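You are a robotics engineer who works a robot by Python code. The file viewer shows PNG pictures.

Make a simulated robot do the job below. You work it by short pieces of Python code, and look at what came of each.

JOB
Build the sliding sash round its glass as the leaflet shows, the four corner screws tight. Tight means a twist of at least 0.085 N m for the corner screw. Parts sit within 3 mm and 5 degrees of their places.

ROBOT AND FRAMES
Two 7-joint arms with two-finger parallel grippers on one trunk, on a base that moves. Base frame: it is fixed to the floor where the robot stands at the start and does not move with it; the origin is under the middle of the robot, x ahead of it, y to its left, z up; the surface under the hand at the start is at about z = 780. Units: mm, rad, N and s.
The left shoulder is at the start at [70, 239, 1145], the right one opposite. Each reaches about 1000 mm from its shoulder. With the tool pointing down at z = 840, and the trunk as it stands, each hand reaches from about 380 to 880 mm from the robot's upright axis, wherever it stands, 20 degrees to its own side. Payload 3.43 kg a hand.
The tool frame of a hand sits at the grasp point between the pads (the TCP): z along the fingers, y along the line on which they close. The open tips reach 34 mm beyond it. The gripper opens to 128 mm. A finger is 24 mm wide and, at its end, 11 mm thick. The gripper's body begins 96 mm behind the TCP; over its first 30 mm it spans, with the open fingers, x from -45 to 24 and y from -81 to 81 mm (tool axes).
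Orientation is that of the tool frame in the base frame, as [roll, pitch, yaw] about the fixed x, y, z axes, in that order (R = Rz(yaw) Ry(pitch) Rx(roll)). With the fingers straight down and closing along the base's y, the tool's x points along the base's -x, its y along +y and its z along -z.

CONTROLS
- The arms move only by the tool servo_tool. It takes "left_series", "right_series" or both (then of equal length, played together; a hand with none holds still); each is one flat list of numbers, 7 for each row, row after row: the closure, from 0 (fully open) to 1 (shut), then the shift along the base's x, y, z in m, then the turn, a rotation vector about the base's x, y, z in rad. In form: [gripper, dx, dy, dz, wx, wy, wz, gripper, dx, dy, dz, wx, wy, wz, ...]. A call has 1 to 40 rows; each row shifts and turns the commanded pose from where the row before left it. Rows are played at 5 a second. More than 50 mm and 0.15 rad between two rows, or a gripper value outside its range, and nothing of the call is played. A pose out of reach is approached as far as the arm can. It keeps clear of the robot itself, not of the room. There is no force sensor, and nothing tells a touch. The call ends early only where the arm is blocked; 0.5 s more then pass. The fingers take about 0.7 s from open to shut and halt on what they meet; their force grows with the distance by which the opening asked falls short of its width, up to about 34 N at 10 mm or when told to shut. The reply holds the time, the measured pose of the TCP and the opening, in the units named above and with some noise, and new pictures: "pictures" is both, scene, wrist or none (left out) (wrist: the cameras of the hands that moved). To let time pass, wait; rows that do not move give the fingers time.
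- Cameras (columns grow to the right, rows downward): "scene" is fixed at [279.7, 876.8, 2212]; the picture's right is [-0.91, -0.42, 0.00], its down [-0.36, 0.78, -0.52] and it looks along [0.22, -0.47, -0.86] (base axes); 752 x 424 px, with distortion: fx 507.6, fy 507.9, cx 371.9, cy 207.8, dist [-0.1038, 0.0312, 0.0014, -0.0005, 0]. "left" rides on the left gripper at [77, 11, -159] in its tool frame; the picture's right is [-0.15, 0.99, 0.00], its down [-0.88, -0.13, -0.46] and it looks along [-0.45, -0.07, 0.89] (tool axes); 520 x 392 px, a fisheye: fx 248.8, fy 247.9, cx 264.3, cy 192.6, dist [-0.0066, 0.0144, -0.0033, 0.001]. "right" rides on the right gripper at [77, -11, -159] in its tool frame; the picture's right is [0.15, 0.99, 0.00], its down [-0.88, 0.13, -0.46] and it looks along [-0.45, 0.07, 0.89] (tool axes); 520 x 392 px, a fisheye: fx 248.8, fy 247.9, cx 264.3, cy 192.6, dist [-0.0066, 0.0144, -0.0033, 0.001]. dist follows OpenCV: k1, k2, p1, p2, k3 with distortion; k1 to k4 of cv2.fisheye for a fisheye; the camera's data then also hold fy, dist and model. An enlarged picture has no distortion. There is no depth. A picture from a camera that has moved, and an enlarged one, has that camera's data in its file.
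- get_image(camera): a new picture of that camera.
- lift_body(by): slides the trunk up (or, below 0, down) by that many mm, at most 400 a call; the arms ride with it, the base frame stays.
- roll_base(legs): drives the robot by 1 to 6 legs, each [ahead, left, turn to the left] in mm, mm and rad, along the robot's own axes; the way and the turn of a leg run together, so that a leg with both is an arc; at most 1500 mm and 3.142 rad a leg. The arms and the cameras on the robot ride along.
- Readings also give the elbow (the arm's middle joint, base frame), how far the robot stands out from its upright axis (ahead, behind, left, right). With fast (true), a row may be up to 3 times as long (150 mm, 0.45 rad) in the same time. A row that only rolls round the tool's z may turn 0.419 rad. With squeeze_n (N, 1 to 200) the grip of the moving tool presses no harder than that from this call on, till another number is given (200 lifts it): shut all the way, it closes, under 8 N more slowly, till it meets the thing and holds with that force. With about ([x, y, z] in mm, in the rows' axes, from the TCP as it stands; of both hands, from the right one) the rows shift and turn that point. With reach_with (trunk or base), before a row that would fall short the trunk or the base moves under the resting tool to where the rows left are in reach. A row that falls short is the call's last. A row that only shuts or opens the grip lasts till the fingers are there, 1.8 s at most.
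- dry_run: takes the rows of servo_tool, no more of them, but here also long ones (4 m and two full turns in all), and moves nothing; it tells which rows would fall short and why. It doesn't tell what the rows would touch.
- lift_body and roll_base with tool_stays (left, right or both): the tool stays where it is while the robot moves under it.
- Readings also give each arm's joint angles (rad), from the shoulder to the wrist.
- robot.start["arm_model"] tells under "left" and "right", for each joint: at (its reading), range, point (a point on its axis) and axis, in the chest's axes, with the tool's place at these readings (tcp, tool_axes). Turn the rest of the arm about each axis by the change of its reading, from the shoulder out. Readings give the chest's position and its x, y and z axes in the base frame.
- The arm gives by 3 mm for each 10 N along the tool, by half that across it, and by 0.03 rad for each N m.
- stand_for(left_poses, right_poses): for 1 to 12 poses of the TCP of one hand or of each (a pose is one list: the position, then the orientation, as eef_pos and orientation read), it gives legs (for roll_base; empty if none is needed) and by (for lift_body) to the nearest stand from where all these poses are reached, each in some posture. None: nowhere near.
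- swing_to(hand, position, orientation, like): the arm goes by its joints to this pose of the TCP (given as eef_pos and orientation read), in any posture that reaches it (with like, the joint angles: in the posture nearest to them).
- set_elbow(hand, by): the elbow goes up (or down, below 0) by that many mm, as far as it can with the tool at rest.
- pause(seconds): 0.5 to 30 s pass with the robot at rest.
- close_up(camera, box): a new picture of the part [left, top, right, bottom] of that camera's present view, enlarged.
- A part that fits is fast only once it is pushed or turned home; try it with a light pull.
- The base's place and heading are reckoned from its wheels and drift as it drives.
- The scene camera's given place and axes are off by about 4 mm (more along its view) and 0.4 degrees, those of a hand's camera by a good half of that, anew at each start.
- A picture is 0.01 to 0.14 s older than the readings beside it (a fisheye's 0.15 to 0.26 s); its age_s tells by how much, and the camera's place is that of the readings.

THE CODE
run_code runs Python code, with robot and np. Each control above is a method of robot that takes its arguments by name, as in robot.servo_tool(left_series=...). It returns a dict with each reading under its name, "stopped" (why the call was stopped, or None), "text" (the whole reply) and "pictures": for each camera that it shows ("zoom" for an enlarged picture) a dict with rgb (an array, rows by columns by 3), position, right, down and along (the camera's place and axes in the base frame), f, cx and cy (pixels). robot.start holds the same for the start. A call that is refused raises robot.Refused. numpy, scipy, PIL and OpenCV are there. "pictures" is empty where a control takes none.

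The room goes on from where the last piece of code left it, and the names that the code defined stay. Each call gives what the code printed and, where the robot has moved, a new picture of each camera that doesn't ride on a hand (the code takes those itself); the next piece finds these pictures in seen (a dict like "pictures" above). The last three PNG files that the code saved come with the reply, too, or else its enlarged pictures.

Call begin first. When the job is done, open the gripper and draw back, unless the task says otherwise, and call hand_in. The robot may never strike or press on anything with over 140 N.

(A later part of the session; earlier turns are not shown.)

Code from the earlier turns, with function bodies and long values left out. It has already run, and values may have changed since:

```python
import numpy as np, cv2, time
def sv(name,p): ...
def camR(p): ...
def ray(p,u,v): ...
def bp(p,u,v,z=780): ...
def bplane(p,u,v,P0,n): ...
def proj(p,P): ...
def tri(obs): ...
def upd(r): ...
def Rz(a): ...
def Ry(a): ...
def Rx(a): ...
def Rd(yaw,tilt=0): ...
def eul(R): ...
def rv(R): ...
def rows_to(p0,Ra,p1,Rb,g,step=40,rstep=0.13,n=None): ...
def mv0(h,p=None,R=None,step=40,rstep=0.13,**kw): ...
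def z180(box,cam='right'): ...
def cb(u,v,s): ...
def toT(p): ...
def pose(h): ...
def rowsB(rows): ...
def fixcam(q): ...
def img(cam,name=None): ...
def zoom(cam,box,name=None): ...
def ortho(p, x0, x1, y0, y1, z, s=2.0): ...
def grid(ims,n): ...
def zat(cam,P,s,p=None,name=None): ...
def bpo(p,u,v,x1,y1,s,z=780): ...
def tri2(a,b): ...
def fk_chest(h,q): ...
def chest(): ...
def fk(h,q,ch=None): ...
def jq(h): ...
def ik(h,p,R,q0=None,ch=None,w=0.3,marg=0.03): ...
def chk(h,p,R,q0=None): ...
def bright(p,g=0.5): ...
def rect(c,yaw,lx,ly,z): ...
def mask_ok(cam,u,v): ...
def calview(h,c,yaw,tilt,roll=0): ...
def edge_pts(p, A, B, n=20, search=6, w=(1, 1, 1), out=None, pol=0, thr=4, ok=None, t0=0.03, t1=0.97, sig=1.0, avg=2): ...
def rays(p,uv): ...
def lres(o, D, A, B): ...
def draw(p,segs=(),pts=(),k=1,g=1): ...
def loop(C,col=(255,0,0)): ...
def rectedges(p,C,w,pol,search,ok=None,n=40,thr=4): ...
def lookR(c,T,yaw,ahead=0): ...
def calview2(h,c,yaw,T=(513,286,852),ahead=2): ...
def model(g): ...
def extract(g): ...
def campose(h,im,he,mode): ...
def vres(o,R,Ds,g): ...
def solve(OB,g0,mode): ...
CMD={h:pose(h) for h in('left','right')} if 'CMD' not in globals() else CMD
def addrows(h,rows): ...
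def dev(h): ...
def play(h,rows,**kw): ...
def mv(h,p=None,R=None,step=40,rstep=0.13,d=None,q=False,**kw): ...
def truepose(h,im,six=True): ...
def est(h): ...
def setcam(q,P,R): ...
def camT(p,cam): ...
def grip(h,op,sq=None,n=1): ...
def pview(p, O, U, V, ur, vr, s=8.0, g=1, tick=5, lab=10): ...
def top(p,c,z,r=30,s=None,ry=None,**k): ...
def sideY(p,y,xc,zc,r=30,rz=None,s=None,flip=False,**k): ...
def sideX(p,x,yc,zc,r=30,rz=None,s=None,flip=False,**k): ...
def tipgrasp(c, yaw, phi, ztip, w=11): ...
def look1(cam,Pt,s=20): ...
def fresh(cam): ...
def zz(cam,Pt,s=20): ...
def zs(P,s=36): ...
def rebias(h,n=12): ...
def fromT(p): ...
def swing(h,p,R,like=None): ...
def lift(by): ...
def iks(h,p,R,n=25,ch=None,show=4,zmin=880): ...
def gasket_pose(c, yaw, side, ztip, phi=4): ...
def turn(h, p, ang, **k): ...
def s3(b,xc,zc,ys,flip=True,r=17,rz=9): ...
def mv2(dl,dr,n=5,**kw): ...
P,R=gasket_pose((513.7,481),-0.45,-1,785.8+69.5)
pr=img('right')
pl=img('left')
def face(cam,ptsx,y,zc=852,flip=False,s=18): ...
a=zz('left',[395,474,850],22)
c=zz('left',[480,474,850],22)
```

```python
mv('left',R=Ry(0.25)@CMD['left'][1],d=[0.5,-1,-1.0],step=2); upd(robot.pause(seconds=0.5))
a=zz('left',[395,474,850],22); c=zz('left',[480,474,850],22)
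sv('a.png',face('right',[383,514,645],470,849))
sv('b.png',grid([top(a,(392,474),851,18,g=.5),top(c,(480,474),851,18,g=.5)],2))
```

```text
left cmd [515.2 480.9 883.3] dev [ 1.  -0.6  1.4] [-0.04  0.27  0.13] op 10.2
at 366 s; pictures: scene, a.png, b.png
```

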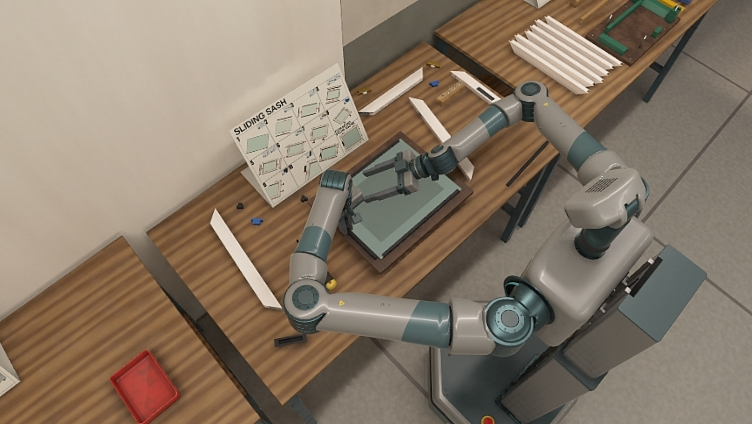

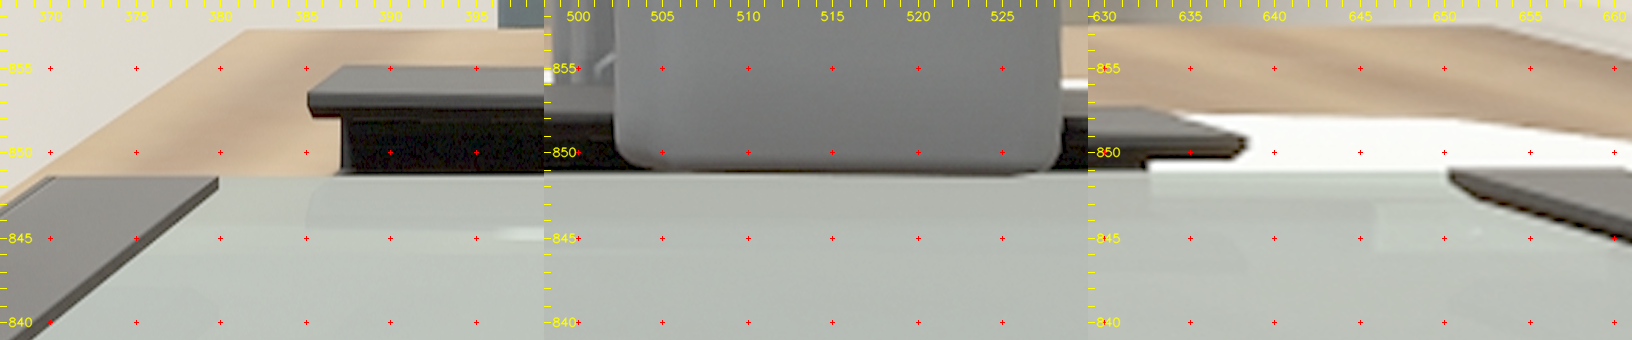

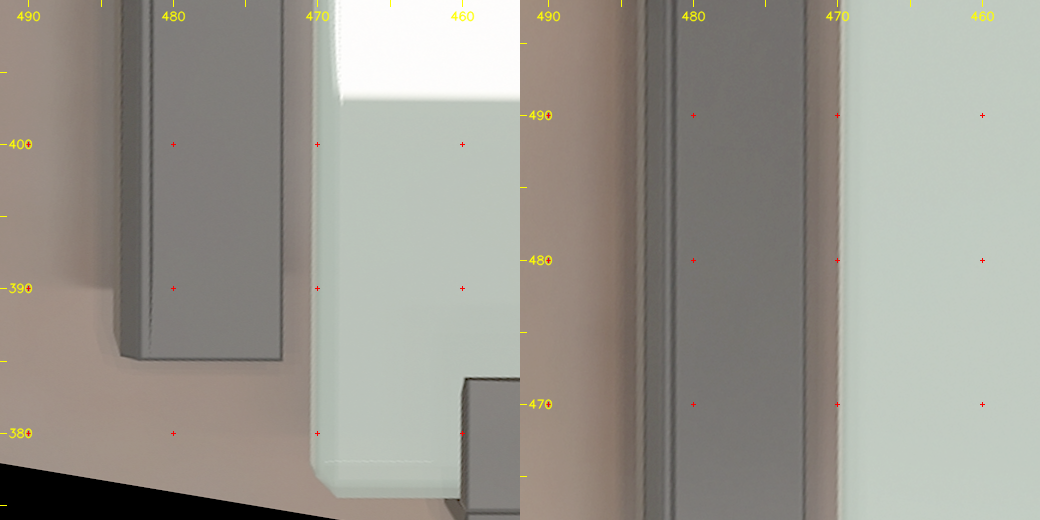

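```python
mv('left',R=Ry(-0.53)@CMD['left'][1],d=[0,0,14],step=4); mv('left',d=[0,-12,0],step=4); mv('left',d=[0,0,-6.3],step=2); upd(robot.pause(seconds=0.5))
a=zz('left',[395,465,856],22)
sv('a.png',face('right',[383,514,645],460,853)); sv('b.png',top(a,(392,466),857,18,g=.5))
```

```text
left cmd [515.2 480.9 897.3] dev [ 0.5 -0.8  0.7] [-0.04  0.23  0.24] op 10.4
left cmd [515.2 468.9 897.3] dev [ 0.4 -1.2 -0.9] [-0.04  0.23  0.24] op 10.4
left cmd [515.2 468.9 891. ] dev [ 0.5 -0.9  0.8] [-0.04  0.23  0.24] op 10.4
at 370 s; pictures: scene, a.png, b.png
```

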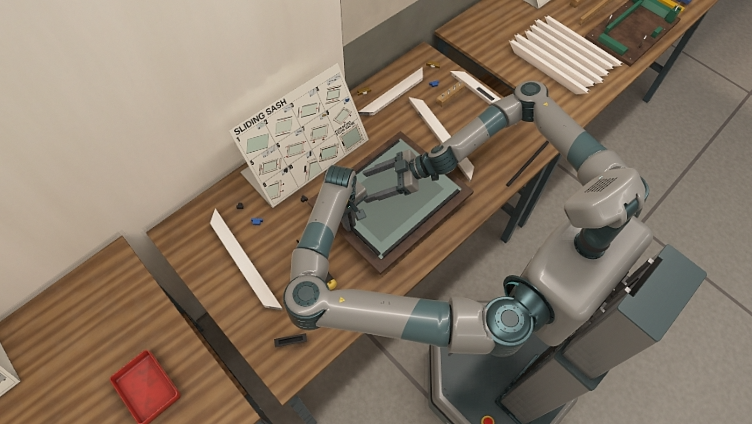

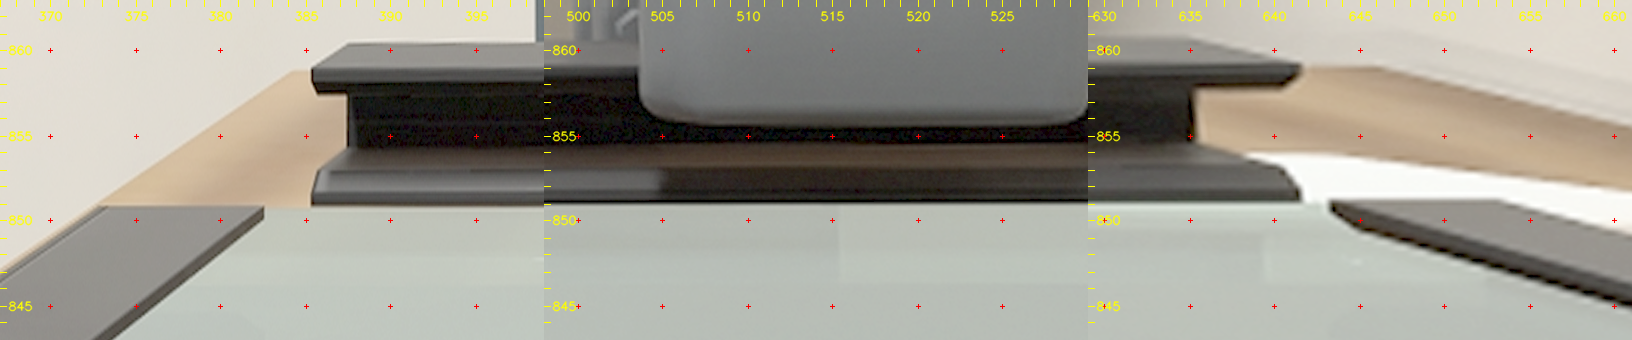

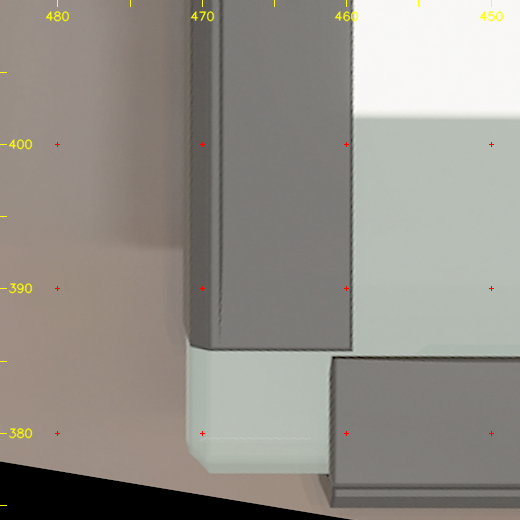

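```python
mv('left',d=[0,0,-0.9]); upd(robot.pause(seconds=0.5)); f0=face('right',[514],460,853)[:,:544]
grip('left',16); grip('left',0,sq=6); f1=face('right',[514],460,853)[:,:544]
mv('left',d=[0,0,7],step=3); mv('left',d=[0,13,0],step=5); mv('left',d=[0,0,-12],step=3); upd(robot.pause(seconds=0.5))
a=zz('left',[395,474,850],22); c=zz('left',[480,474,850],22)
sv('a.png',grid([grid([f0,f1],3),face('right',[383,514,645],472,849)],1))
sv('b.png',grid([top(a,(392,474),851,18,g=.5),top(c,(480,474),851,18,g=.5)],2))
```

```text
left cmd [515.2 468.9 890.1] dev [ 1.1 -2.3 -0.1] [-0.04  0.23  0.24] op 10.4
left opening 16.3
left opening 10.3
left cmd [515.2 468.9 897.1] dev [ 0.8 -2.5 -0.4] [-0.16  0.34  0.24] op 10.3
left cmd [515.2 481.9 897.1] dev [ 1.2 -2.5  0.5] [-0.21  0.4   0.13] op 10.3
left cmd [515.2 481.9 885.1] dev [ 2.  -1.6  0.1] [-0.1   0.4   0.24] op 10.3
at 377 s; pictures: scene, a.png, b.png
```

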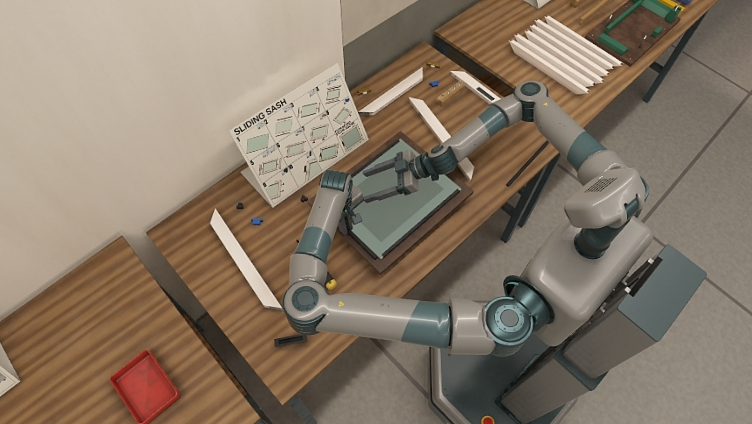

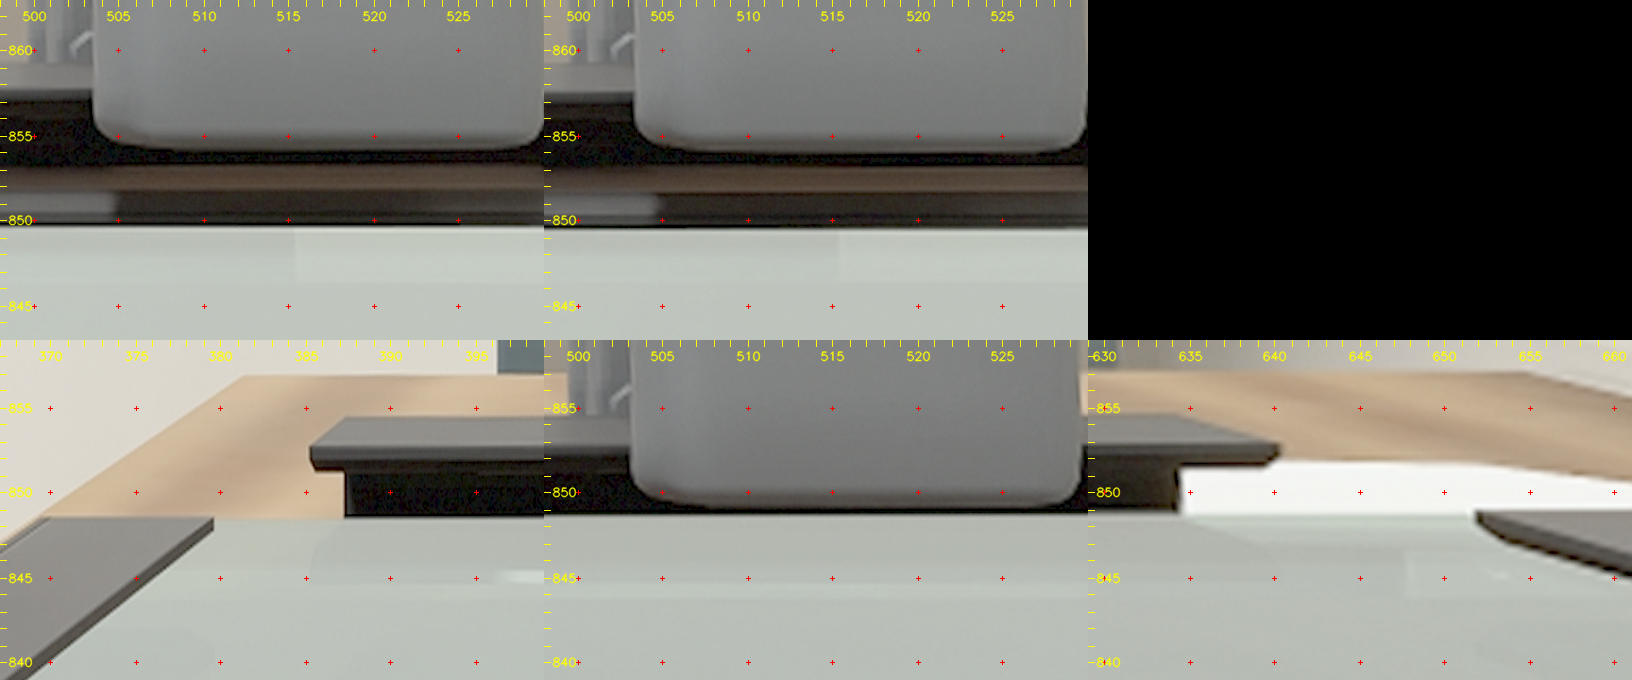

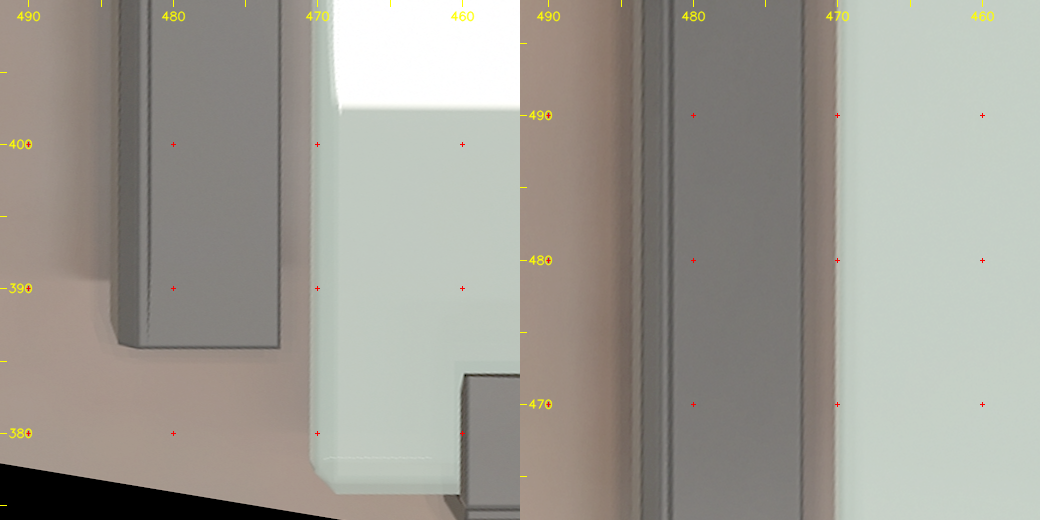

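```python
mv('left',d=[0,0,12],step=4); mv('left',d=[-0.5,-13,0],step=4); mv('left',d=[0,0,-6.2],step=2); upd(robot.pause(seconds=0.5))
sv('a.png',face('right',[383,514,645],460,853))
```

```text
left cmd [515.2 481.9 897.1] dev [ 0.1 -2.3 -0. ] [-0.16  0.23  0.19] op 10.3
left cmd [514.7 468.9 897.1] dev [ 0.6 -2.   0.4] [-0.16  0.46  0.19] op 10.3
left cmd [514.7 468.9 890.9] dev [ 0.2 -0.7 -0.1] [-0.16  0.46  0.19] op 10.3
at 381 s; pictures: scene, a.png
```

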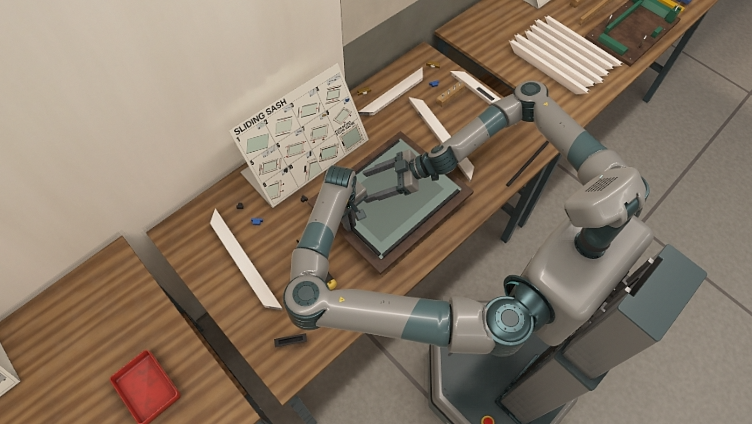

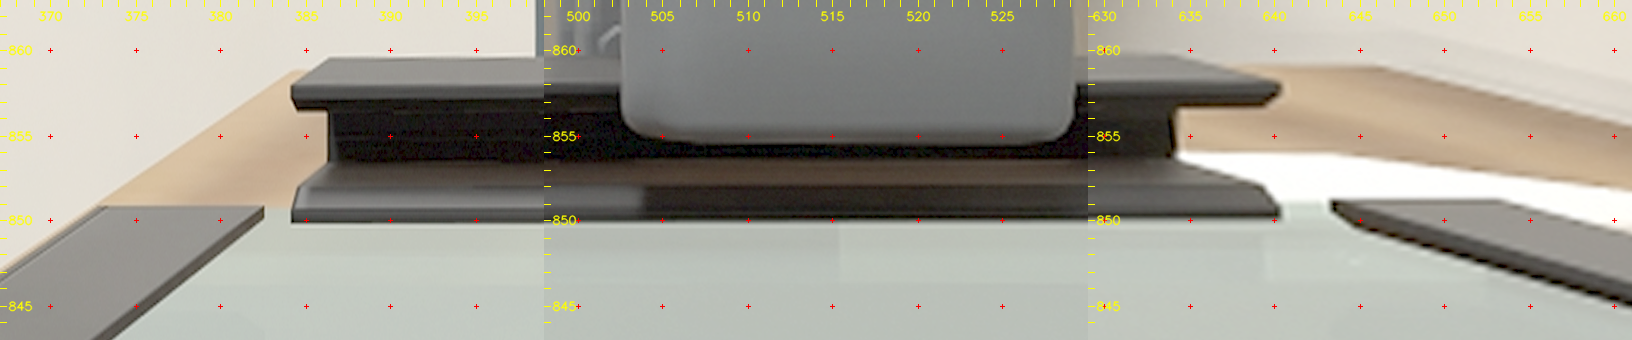

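```python
grip('left',16); out=[face('right',[520],460,853)[:,:544]]
for i in range(2):
    mv('left',d=[0,0,0.7]); upd(robot.pause(seconds=0.5)); out.append(face('right',[520],460,853)[:,:544])
sv('a.png',grid(out,3))
```

```text
left opening 16.2
left cmd [514.7 468.9 891.6] dev [ 0.5 -0.6 -0.3] [0.24 0.17 0.19] op 16.2
left cmd [514.7 468.9 892.3] dev [ 1.1 -1.7  0.2] [0.24 0.17 0.19] op 16.2
at 384 s; pictures: scene, a.png
```

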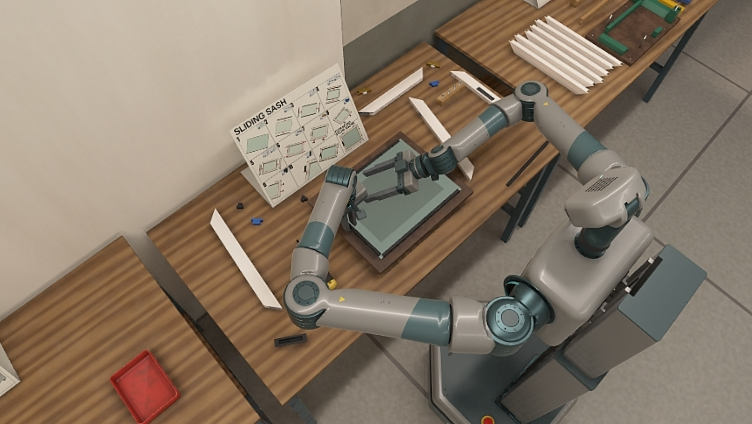

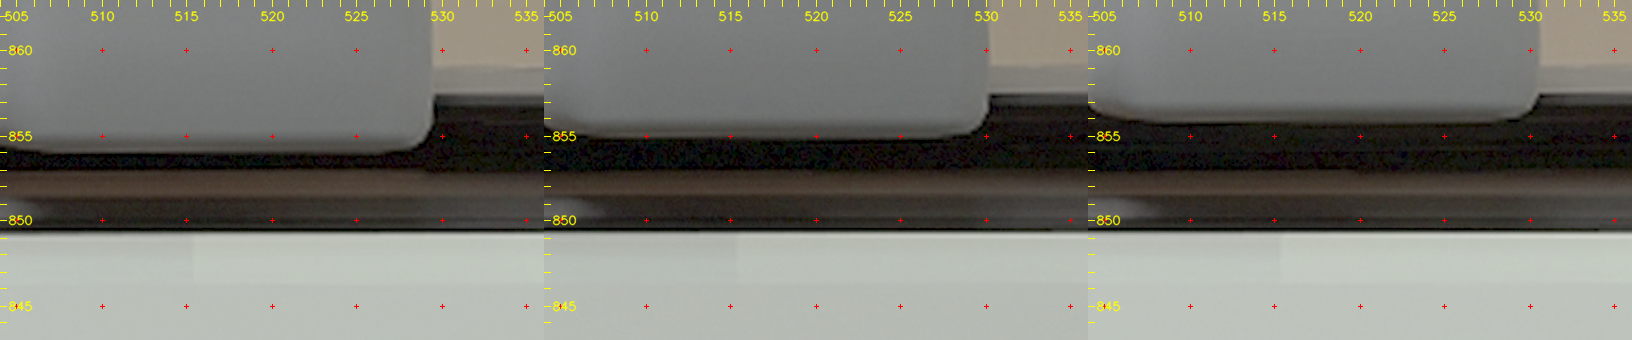

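```python
mv('left',d=[0,0,-0.7]); upd(robot.pause(seconds=0.5)); sv('a.png',face('right',[520],460,853)[:,:544])
```

```text
left cmd [514.7 468.9 891.6] dev [ 0.4 -1.1 -0.1] [0.24 0.17 0.19] op 16.2
at 385 s; pictures: scene, a.png
```

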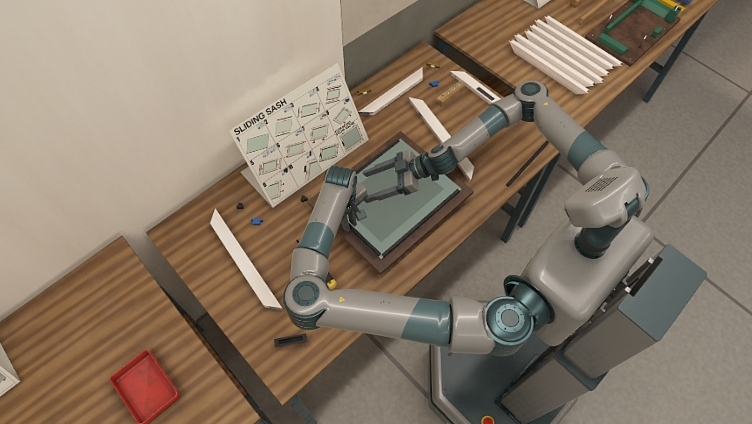

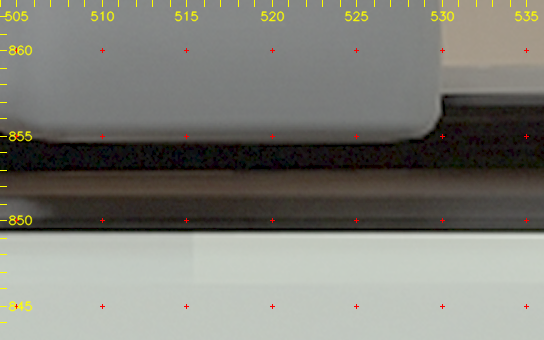

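```python
grip('left',0,sq=6); f1=face('right',[520],460,853)[:,:544]
mv('left',d=[0,0,7],step=3); mv('left',d=[0,13,0],step=5); mv('left',d=[0,0,-13],step=3); upd(robot.pause(seconds=0.5))
a=zz('left',[395,474,850],22); c=zz('left',[480,474,850],22)
sv('a.png',grid([f1,face('right',[383,520,645],472,849)],1))
sv('b.png',grid([top(a,(392,474),851,18,g=.5),top(c,(480,474),851,18,g=.5)],2))
```

```text
left opening 10.4
left cmd [514.7 468.9 898.6] dev [ 1.4 -3.1 -0.2] [0.13 0.23 0.07] op 0.0
left cmd [514.7 481.9 898.6] dev [ 0.6 -1.9 -1.1] [0.13 0.23 0.07] op 0.0
left cmd [514.7 481.9 885.6] dev [ 0.2 -2.5  0.3] [0.13 0.23 0.07] op 0.0
at 390 s; pictures: scene, a.png, b.png
```

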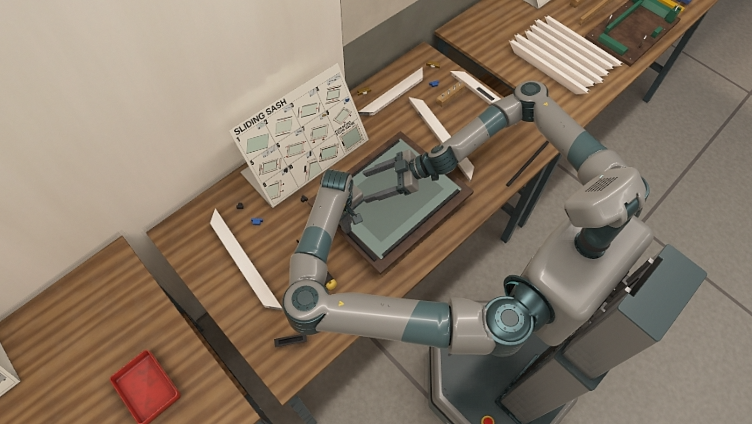

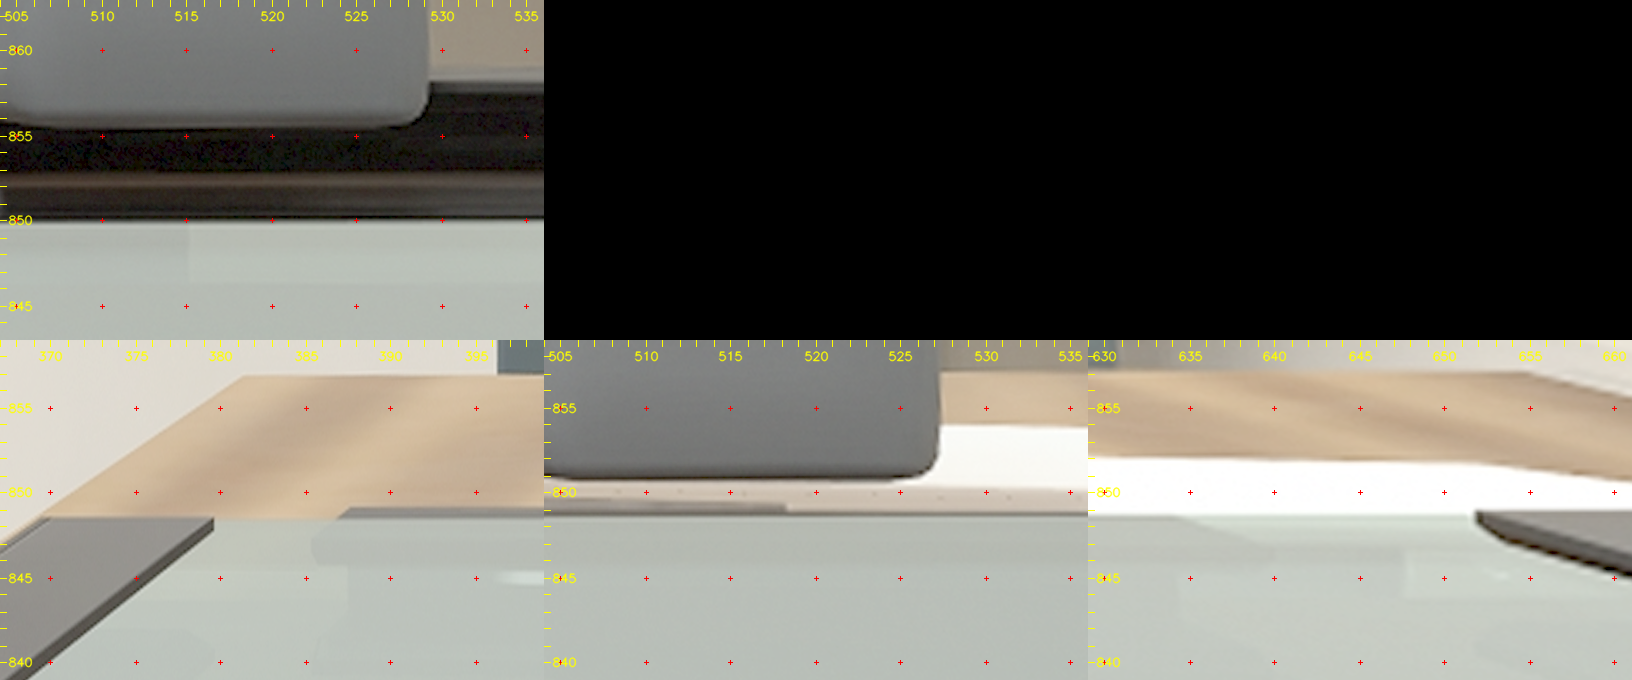

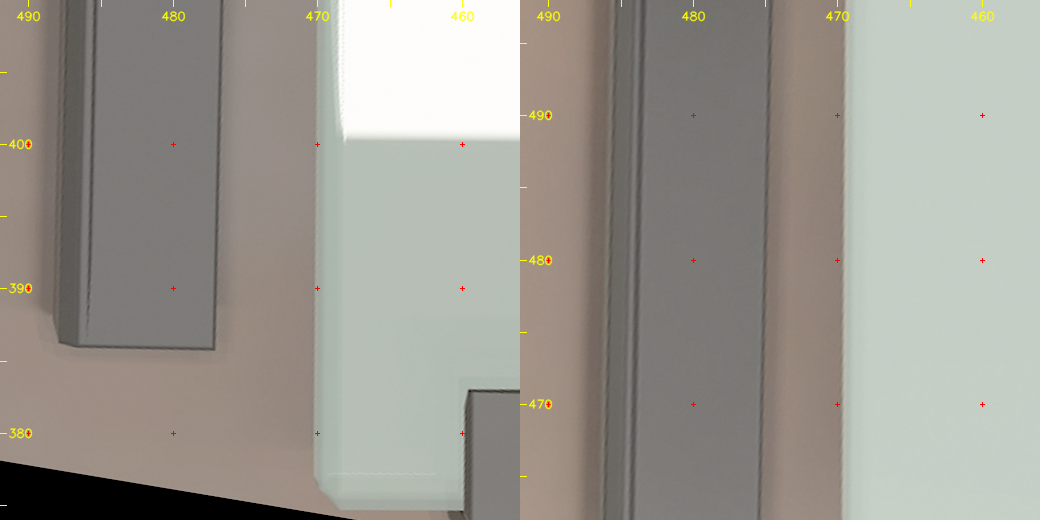

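```python
mv('left',[514,485,892],Rd(-0.45)); mv('left',[514,485,881],step=3); f1=zz('left',[490,478,846],25)
mv('left',[514,485,877],step=1.5); mv('left',d=[0,12,0],step=2); mv('left',d=[0,0,20],step=5)
a=zz('left',[395,484,846],22); c=zz('left',[480,484,846],22)
sv('b.png',grid([top(f1,(490,482),846,18,g=.5),top(a,(392,484),845,18,g=.5),top(c,(480,484),845,18,g=.5)],3))
```

```text
left cmd [514. 485. 892.] dev [ 1.1 -3.  -0.1] [-0.15  0.17  0.24] op 0.0
left cmd [514. 485. 881.] dev [ 0.7 -1.9  1.4] [-0.15  0.17  0.24] op 0.0
left cmd [514. 485. 877.] dev [ 0.7 -1.9  5.3] [-0.15  0.06  0.24] op 0.0
left cmd [514. 497. 877.] dev [ 0.7 -4.9  4.8] [-0.61 -0.05  0.13] op 0.0
left cmd [514. 497. 897.] dev [ 0.1 -3.1 -1.1] [-0.15  0.12  0.36] op 0.0
at 395 s; pictures: scene, b.png
```

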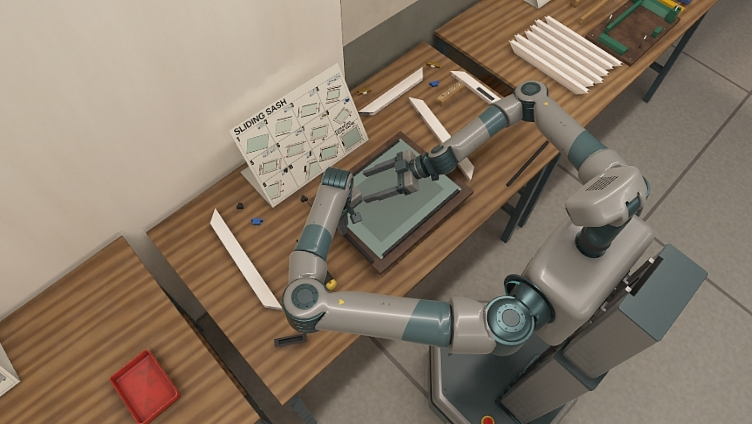

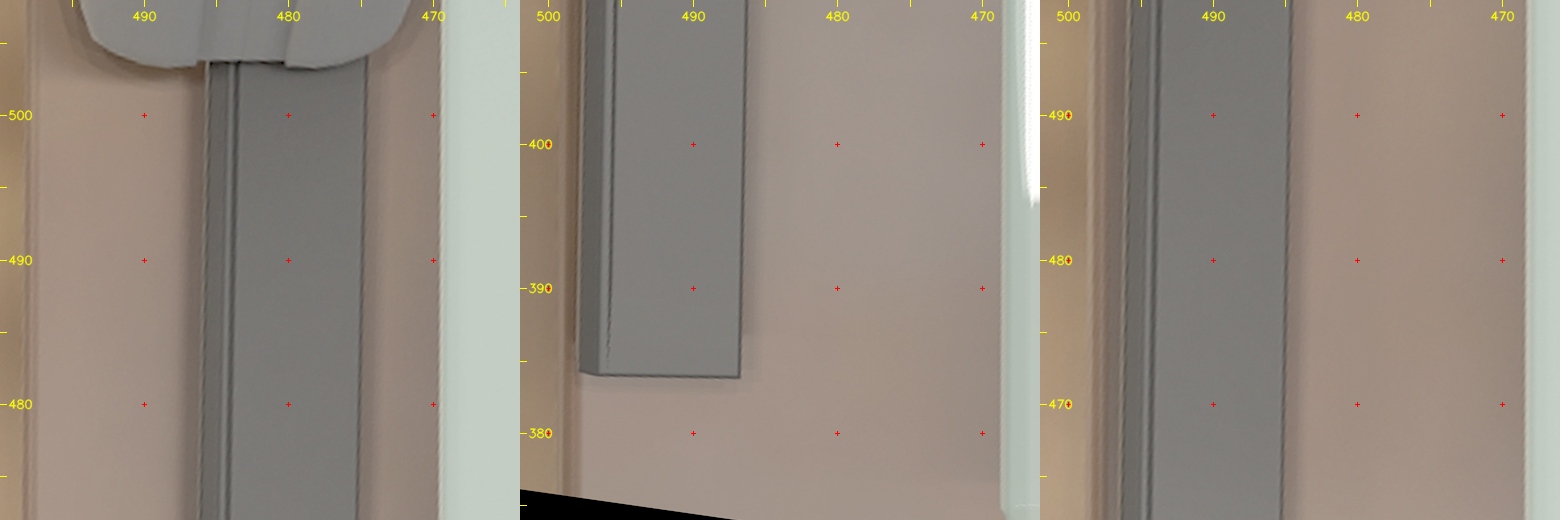

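```python
rebias('left',20)
R=Rd(-1.13)@Rx(8); P=np.array([512,489.75,846.])-R@[0,0,34.5]; P[2]=879.3; print(P,R[:,2])
grip('left',16); mv('left',P+[0,0,15],R); mv('left',P+[0,0,4],step=4); a=zz('left',[495,488,846],25)
mv('left',P,step=2); upd(robot.pause(seconds=0.5))
grip('left',0,sq=6); mv('left',d=[0,0,8],step=2); upd(robot.pause(seconds=0.5))
sv('a.png',face('right',[383,520,645],484,850)); sv('b.png',top(a,(495,488),846,20,g=.5))
```

```text
rebias left [ 0.638 -1.943 -0.067] [-0.148  0.228  0.186] 20
[512.095 494.551 879.3  ] [-0.003 -0.139 -0.99 ]
left opening 15.9
left cmd [512.1 494.6 894.3] dev [ 0.6 -0.3 -1.2] [ 0.52 -0.12  0.18] op 15.9
left cmd [512.1 494.6 883.3] dev [0.1 0.3 1.1] [ 0.4  -0.12  0.18] op 15.9
left cmd [512.1 494.6 879.3] dev [1.2 0.7 0.1] [ 0.4  -0.12  0.18] op 15.9
left opening 10.8
left cmd [512.1 494.6 887.3] dev [-0.2  0.7 -1.3] [ 0.34 -0.12  0.29] op 10.8
at 401 s; pictures: scene, a.png, b.png
```

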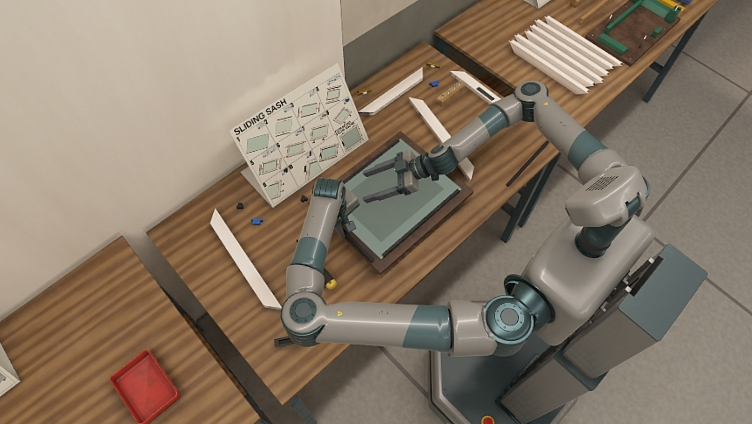

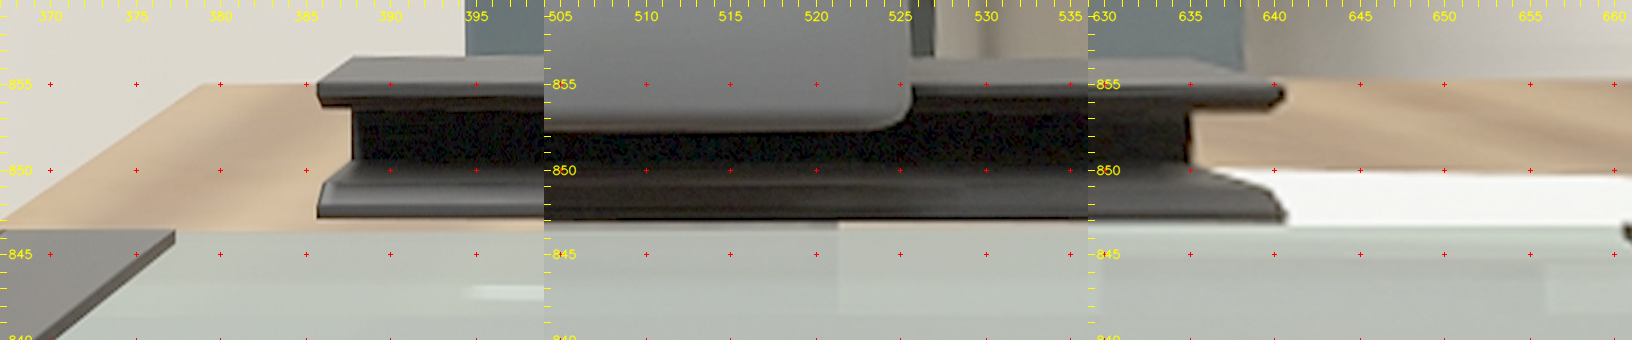

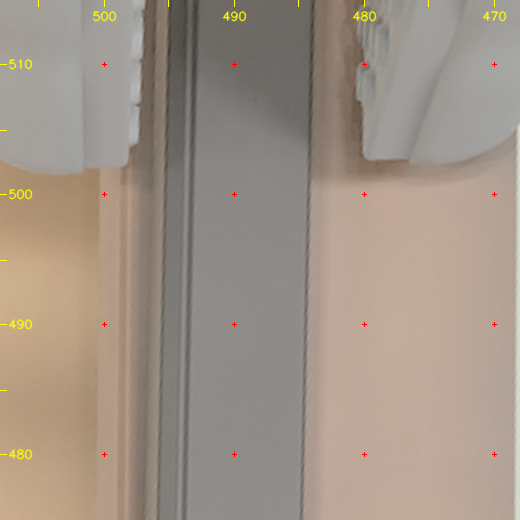

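```python
mv('left',P+[0,0,4],step=4); mv('left',P+[0,0,0.9],step=2); upd(robot.pause(seconds=0.5))
grip('left',15); grip('left',0,sq=6); mv('left',d=[0,0,7],step=2); upd(robot.pause(seconds=0.5))
sv('a.png',face('right',[383,520,645],484,850))
```

```text
left cmd [512.1 494.6 883.3] dev [-0.4  0.4 -0.3] [ 0.29 -0.06  0.24] op 10.8
left cmd [512.1 494.6 880.2] dev [ 0.  -0.  -0.1] [ 0.29 -0.06  0.24] op 10.8
left opening 15.0
left opening 9.7
left cmd [512.1 494.6 887.2] dev [-0.4  0.9 -0.1] [-0.23 -0.23  0.29] op 9.7
at 406 s; pictures: scene, a.png
```

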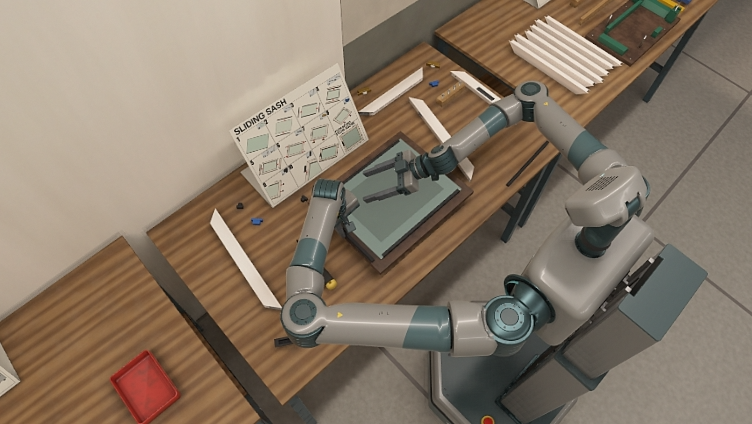

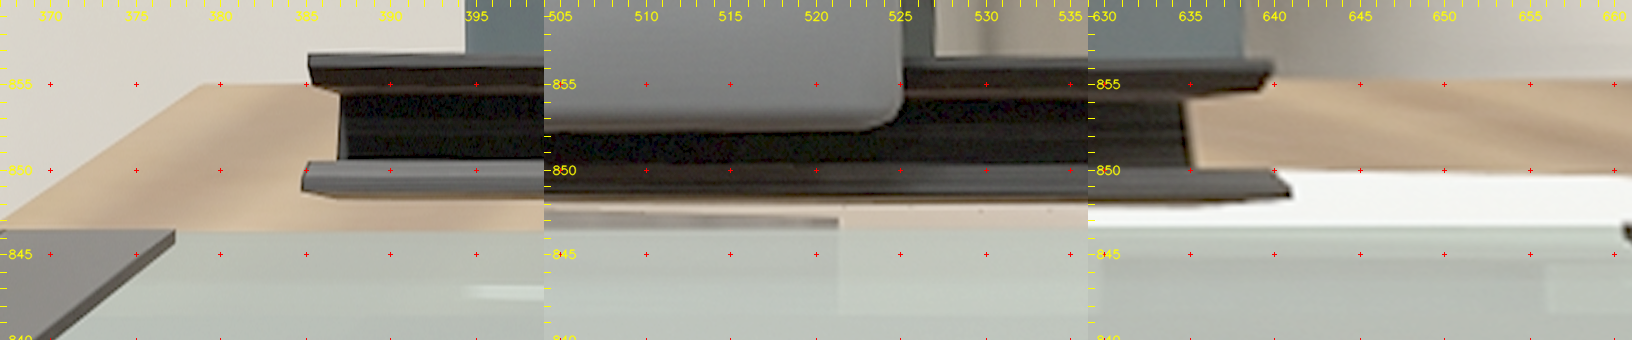

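```python
mv('left',P+[0,0,0.5],step=2); grip('left',16); mv('left',d=[0,0,12],step=4)
a=zz('left',[395,488,846],22); c=zz('left',[480,488,846],22)
sv('b.png',grid([top(a,(392,484),846,18,g=.5),top(c,(480,484),846,18,g=.5)],3))
```

```text
left cmd [512.1 494.6 879.8] dev [-0.7  1.2  0. ] [-0.23 -0.17  0.29] op 9.7
left opening 15.8
left cmd [512.1 494.6 891.8] dev [-0.4  0.9 -0.7] [-0.23 -0.17  0.29] op 15.8
at 409 s; pictures: scene, b.png
```

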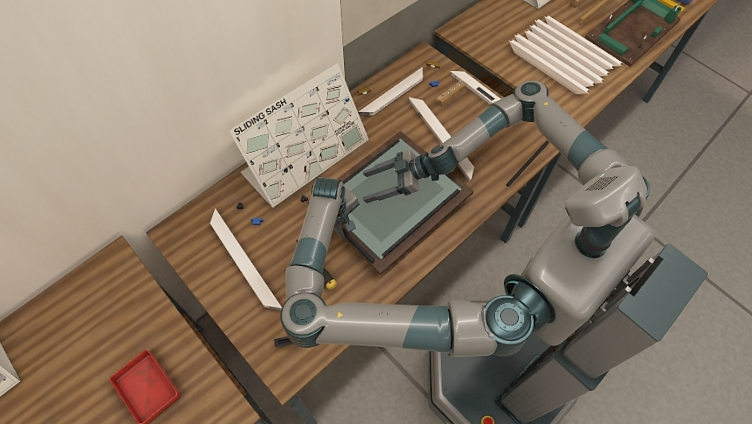

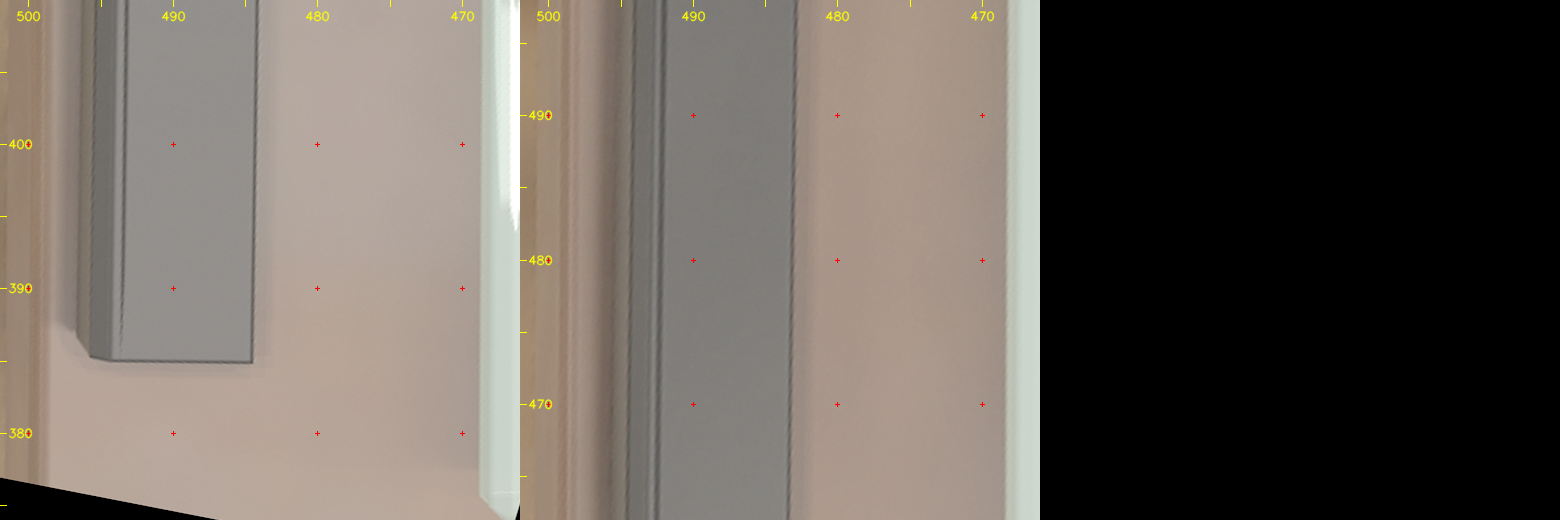

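```python
R=Rd(-0.85)@Rx(3); P=np.array([513,488.6,846.])-R@[0,0,34.5]; P[2]=880.2; print(P)
mv('left',P+[0,0,14],R); mv('left',P+[0,0,4],step=4); a=zz('left',[495,488,846],25)
mv('left',P,step=2); upd(robot.pause(seconds=0.5))
grip('left',0,sq=3); mv('left',d=[0,0,8],step=2); upd(robot.pause(seconds=0.5))
sv('a.png',face('right',[383,520,645],483,850)); sv('b.png',top(a,(495,485),846,20,g=.5))
```

```text
[513.027 490.405 880.2  ]
left cmd [513.  490.4 894.2] dev [ 0.4  0.5 -0.7] [-0.07 -0.23  0.01] op 15.8
left cmd [513.  490.4 884.2] dev [ 0.   0.4 -0.3] [ 0.04 -0.23 -0.1 ] op 15.8
left cmd [513.  490.4 880.2] dev [-1.2  0.9 -1.4] [ 0.04 -0.23 -0.1 ] op 15.8
left opening 10.2
left cmd [513.  490.4 888.2] dev [-0.4  0.3  0. ] [-0.13 -0.11  0.01] op 10.6
at 414 s; pictures: scene, a.png, b.png
```

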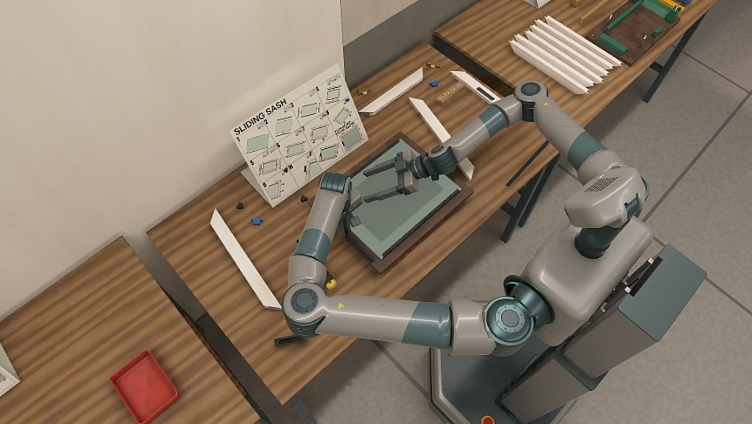

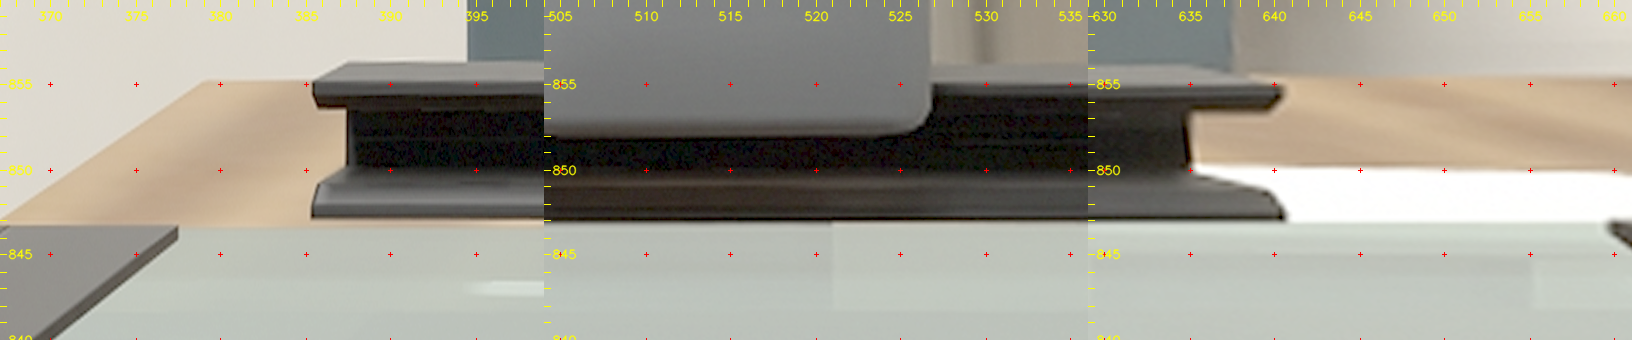

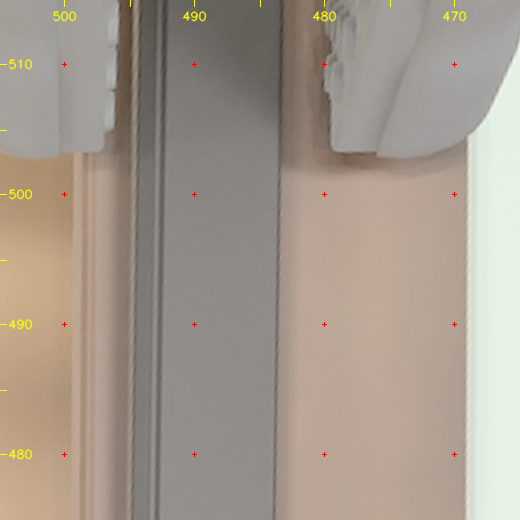

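```python
mv('left',R=Rz(0.35)@CMD['left'][1],d=[0,-12.5,0],step=4); mv('left',d=[0,0,-3.4],step=1.5); upd(robot.pause(seconds=0.5))
def chkL():
    a=zz('left',[395,470,850],22); c=zz('left',[480,470,850],22)
    sv('a.png',grid([face('right',[383,520,645],470,849),grid([top(a,(388,470),851,16,g=.5),top(c,(480,470),851,16,g=.5)],2)],1))
chkL()
```

```text
left cmd [513.  477.9 888.2] dev [ 0.4  0.3 -1.2] [ 0.04 -0.17  0.01] op 10.6
left cmd [513.  477.9 884.8] dev [-1.  -0.3 -0.5] [ 0.04 -0.17  0.01] op 10.6
at 417 s; pictures: scene, a.png
```

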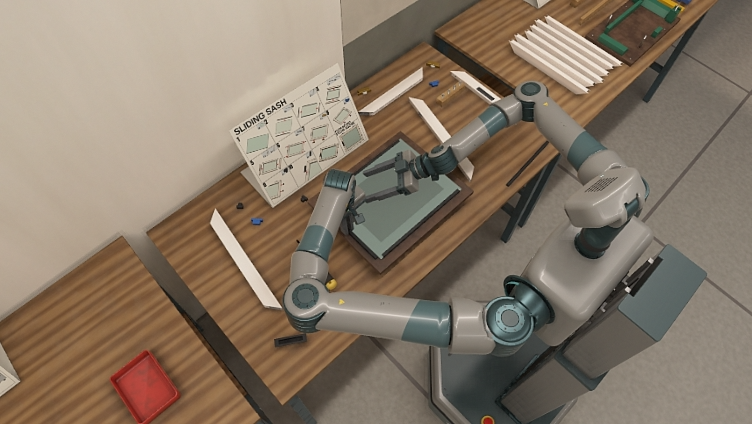

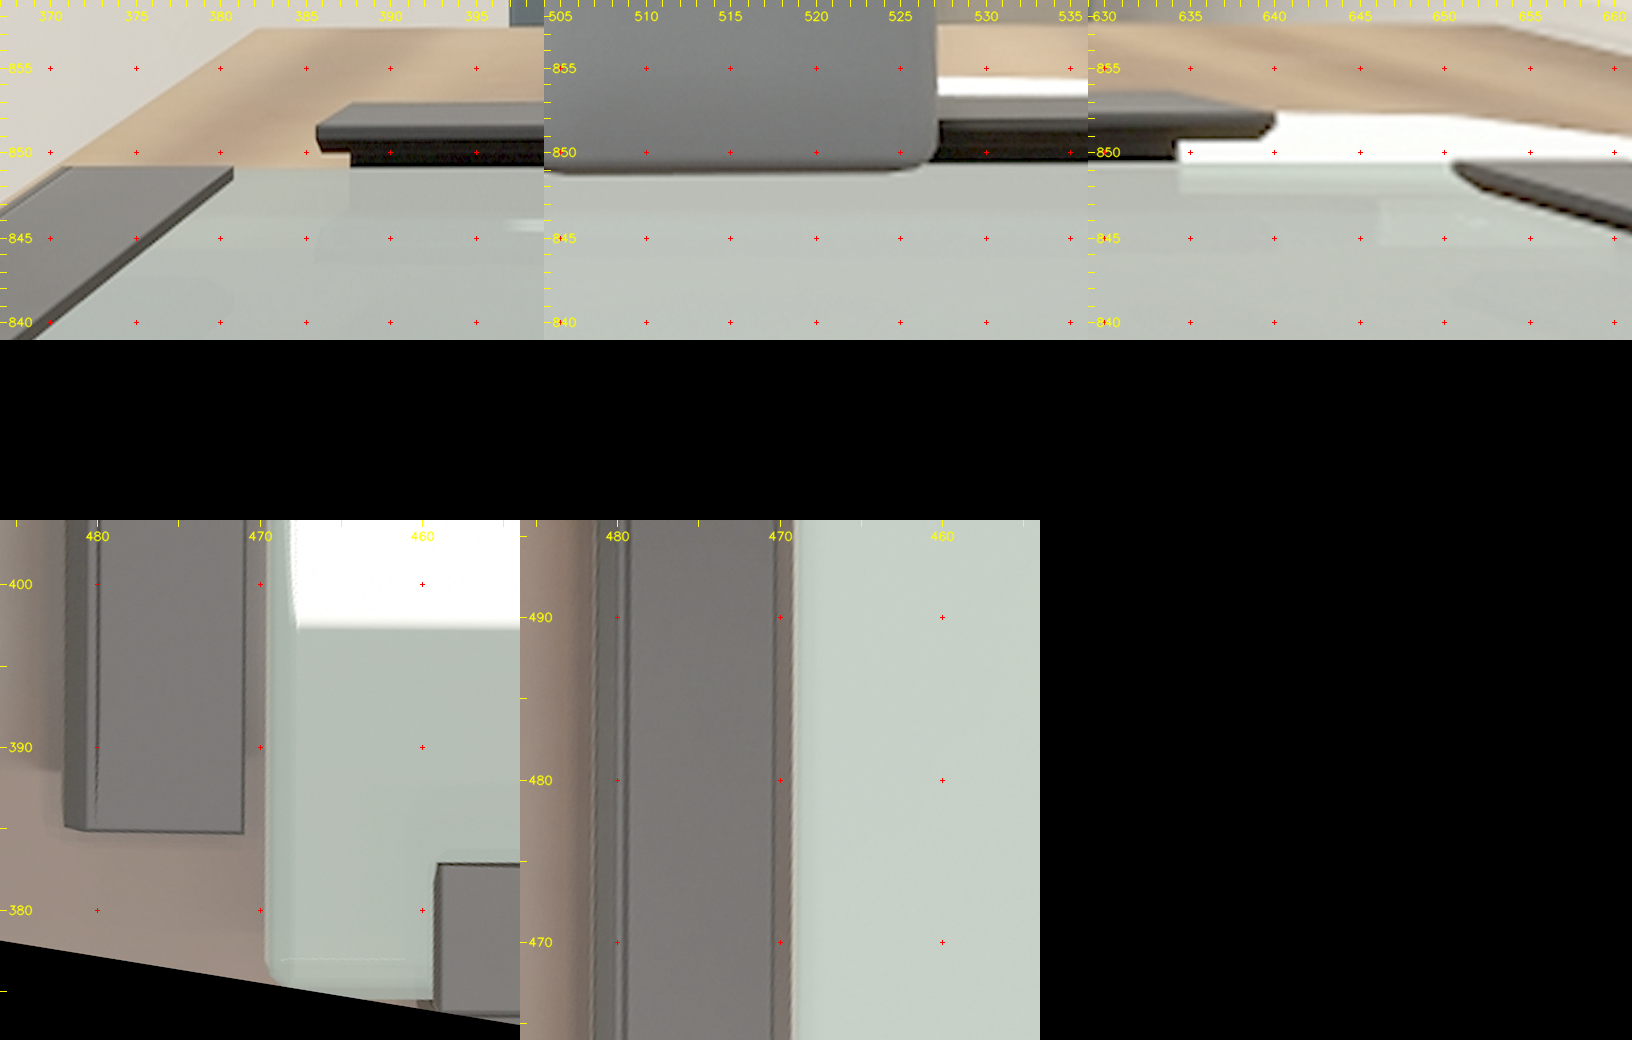

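```python
mv('left',d=[-0.4,-6,-0.1],step=1); upd(robot.pause(seconds=0.5)); chkL()
```

```text
left cmd [512.6 471.9 884.7] dev [-2.1  0.6  1.2] [ 0.04 -0.17  0.01] op 10.6
at 419 s; pictures: scene, a.png
```

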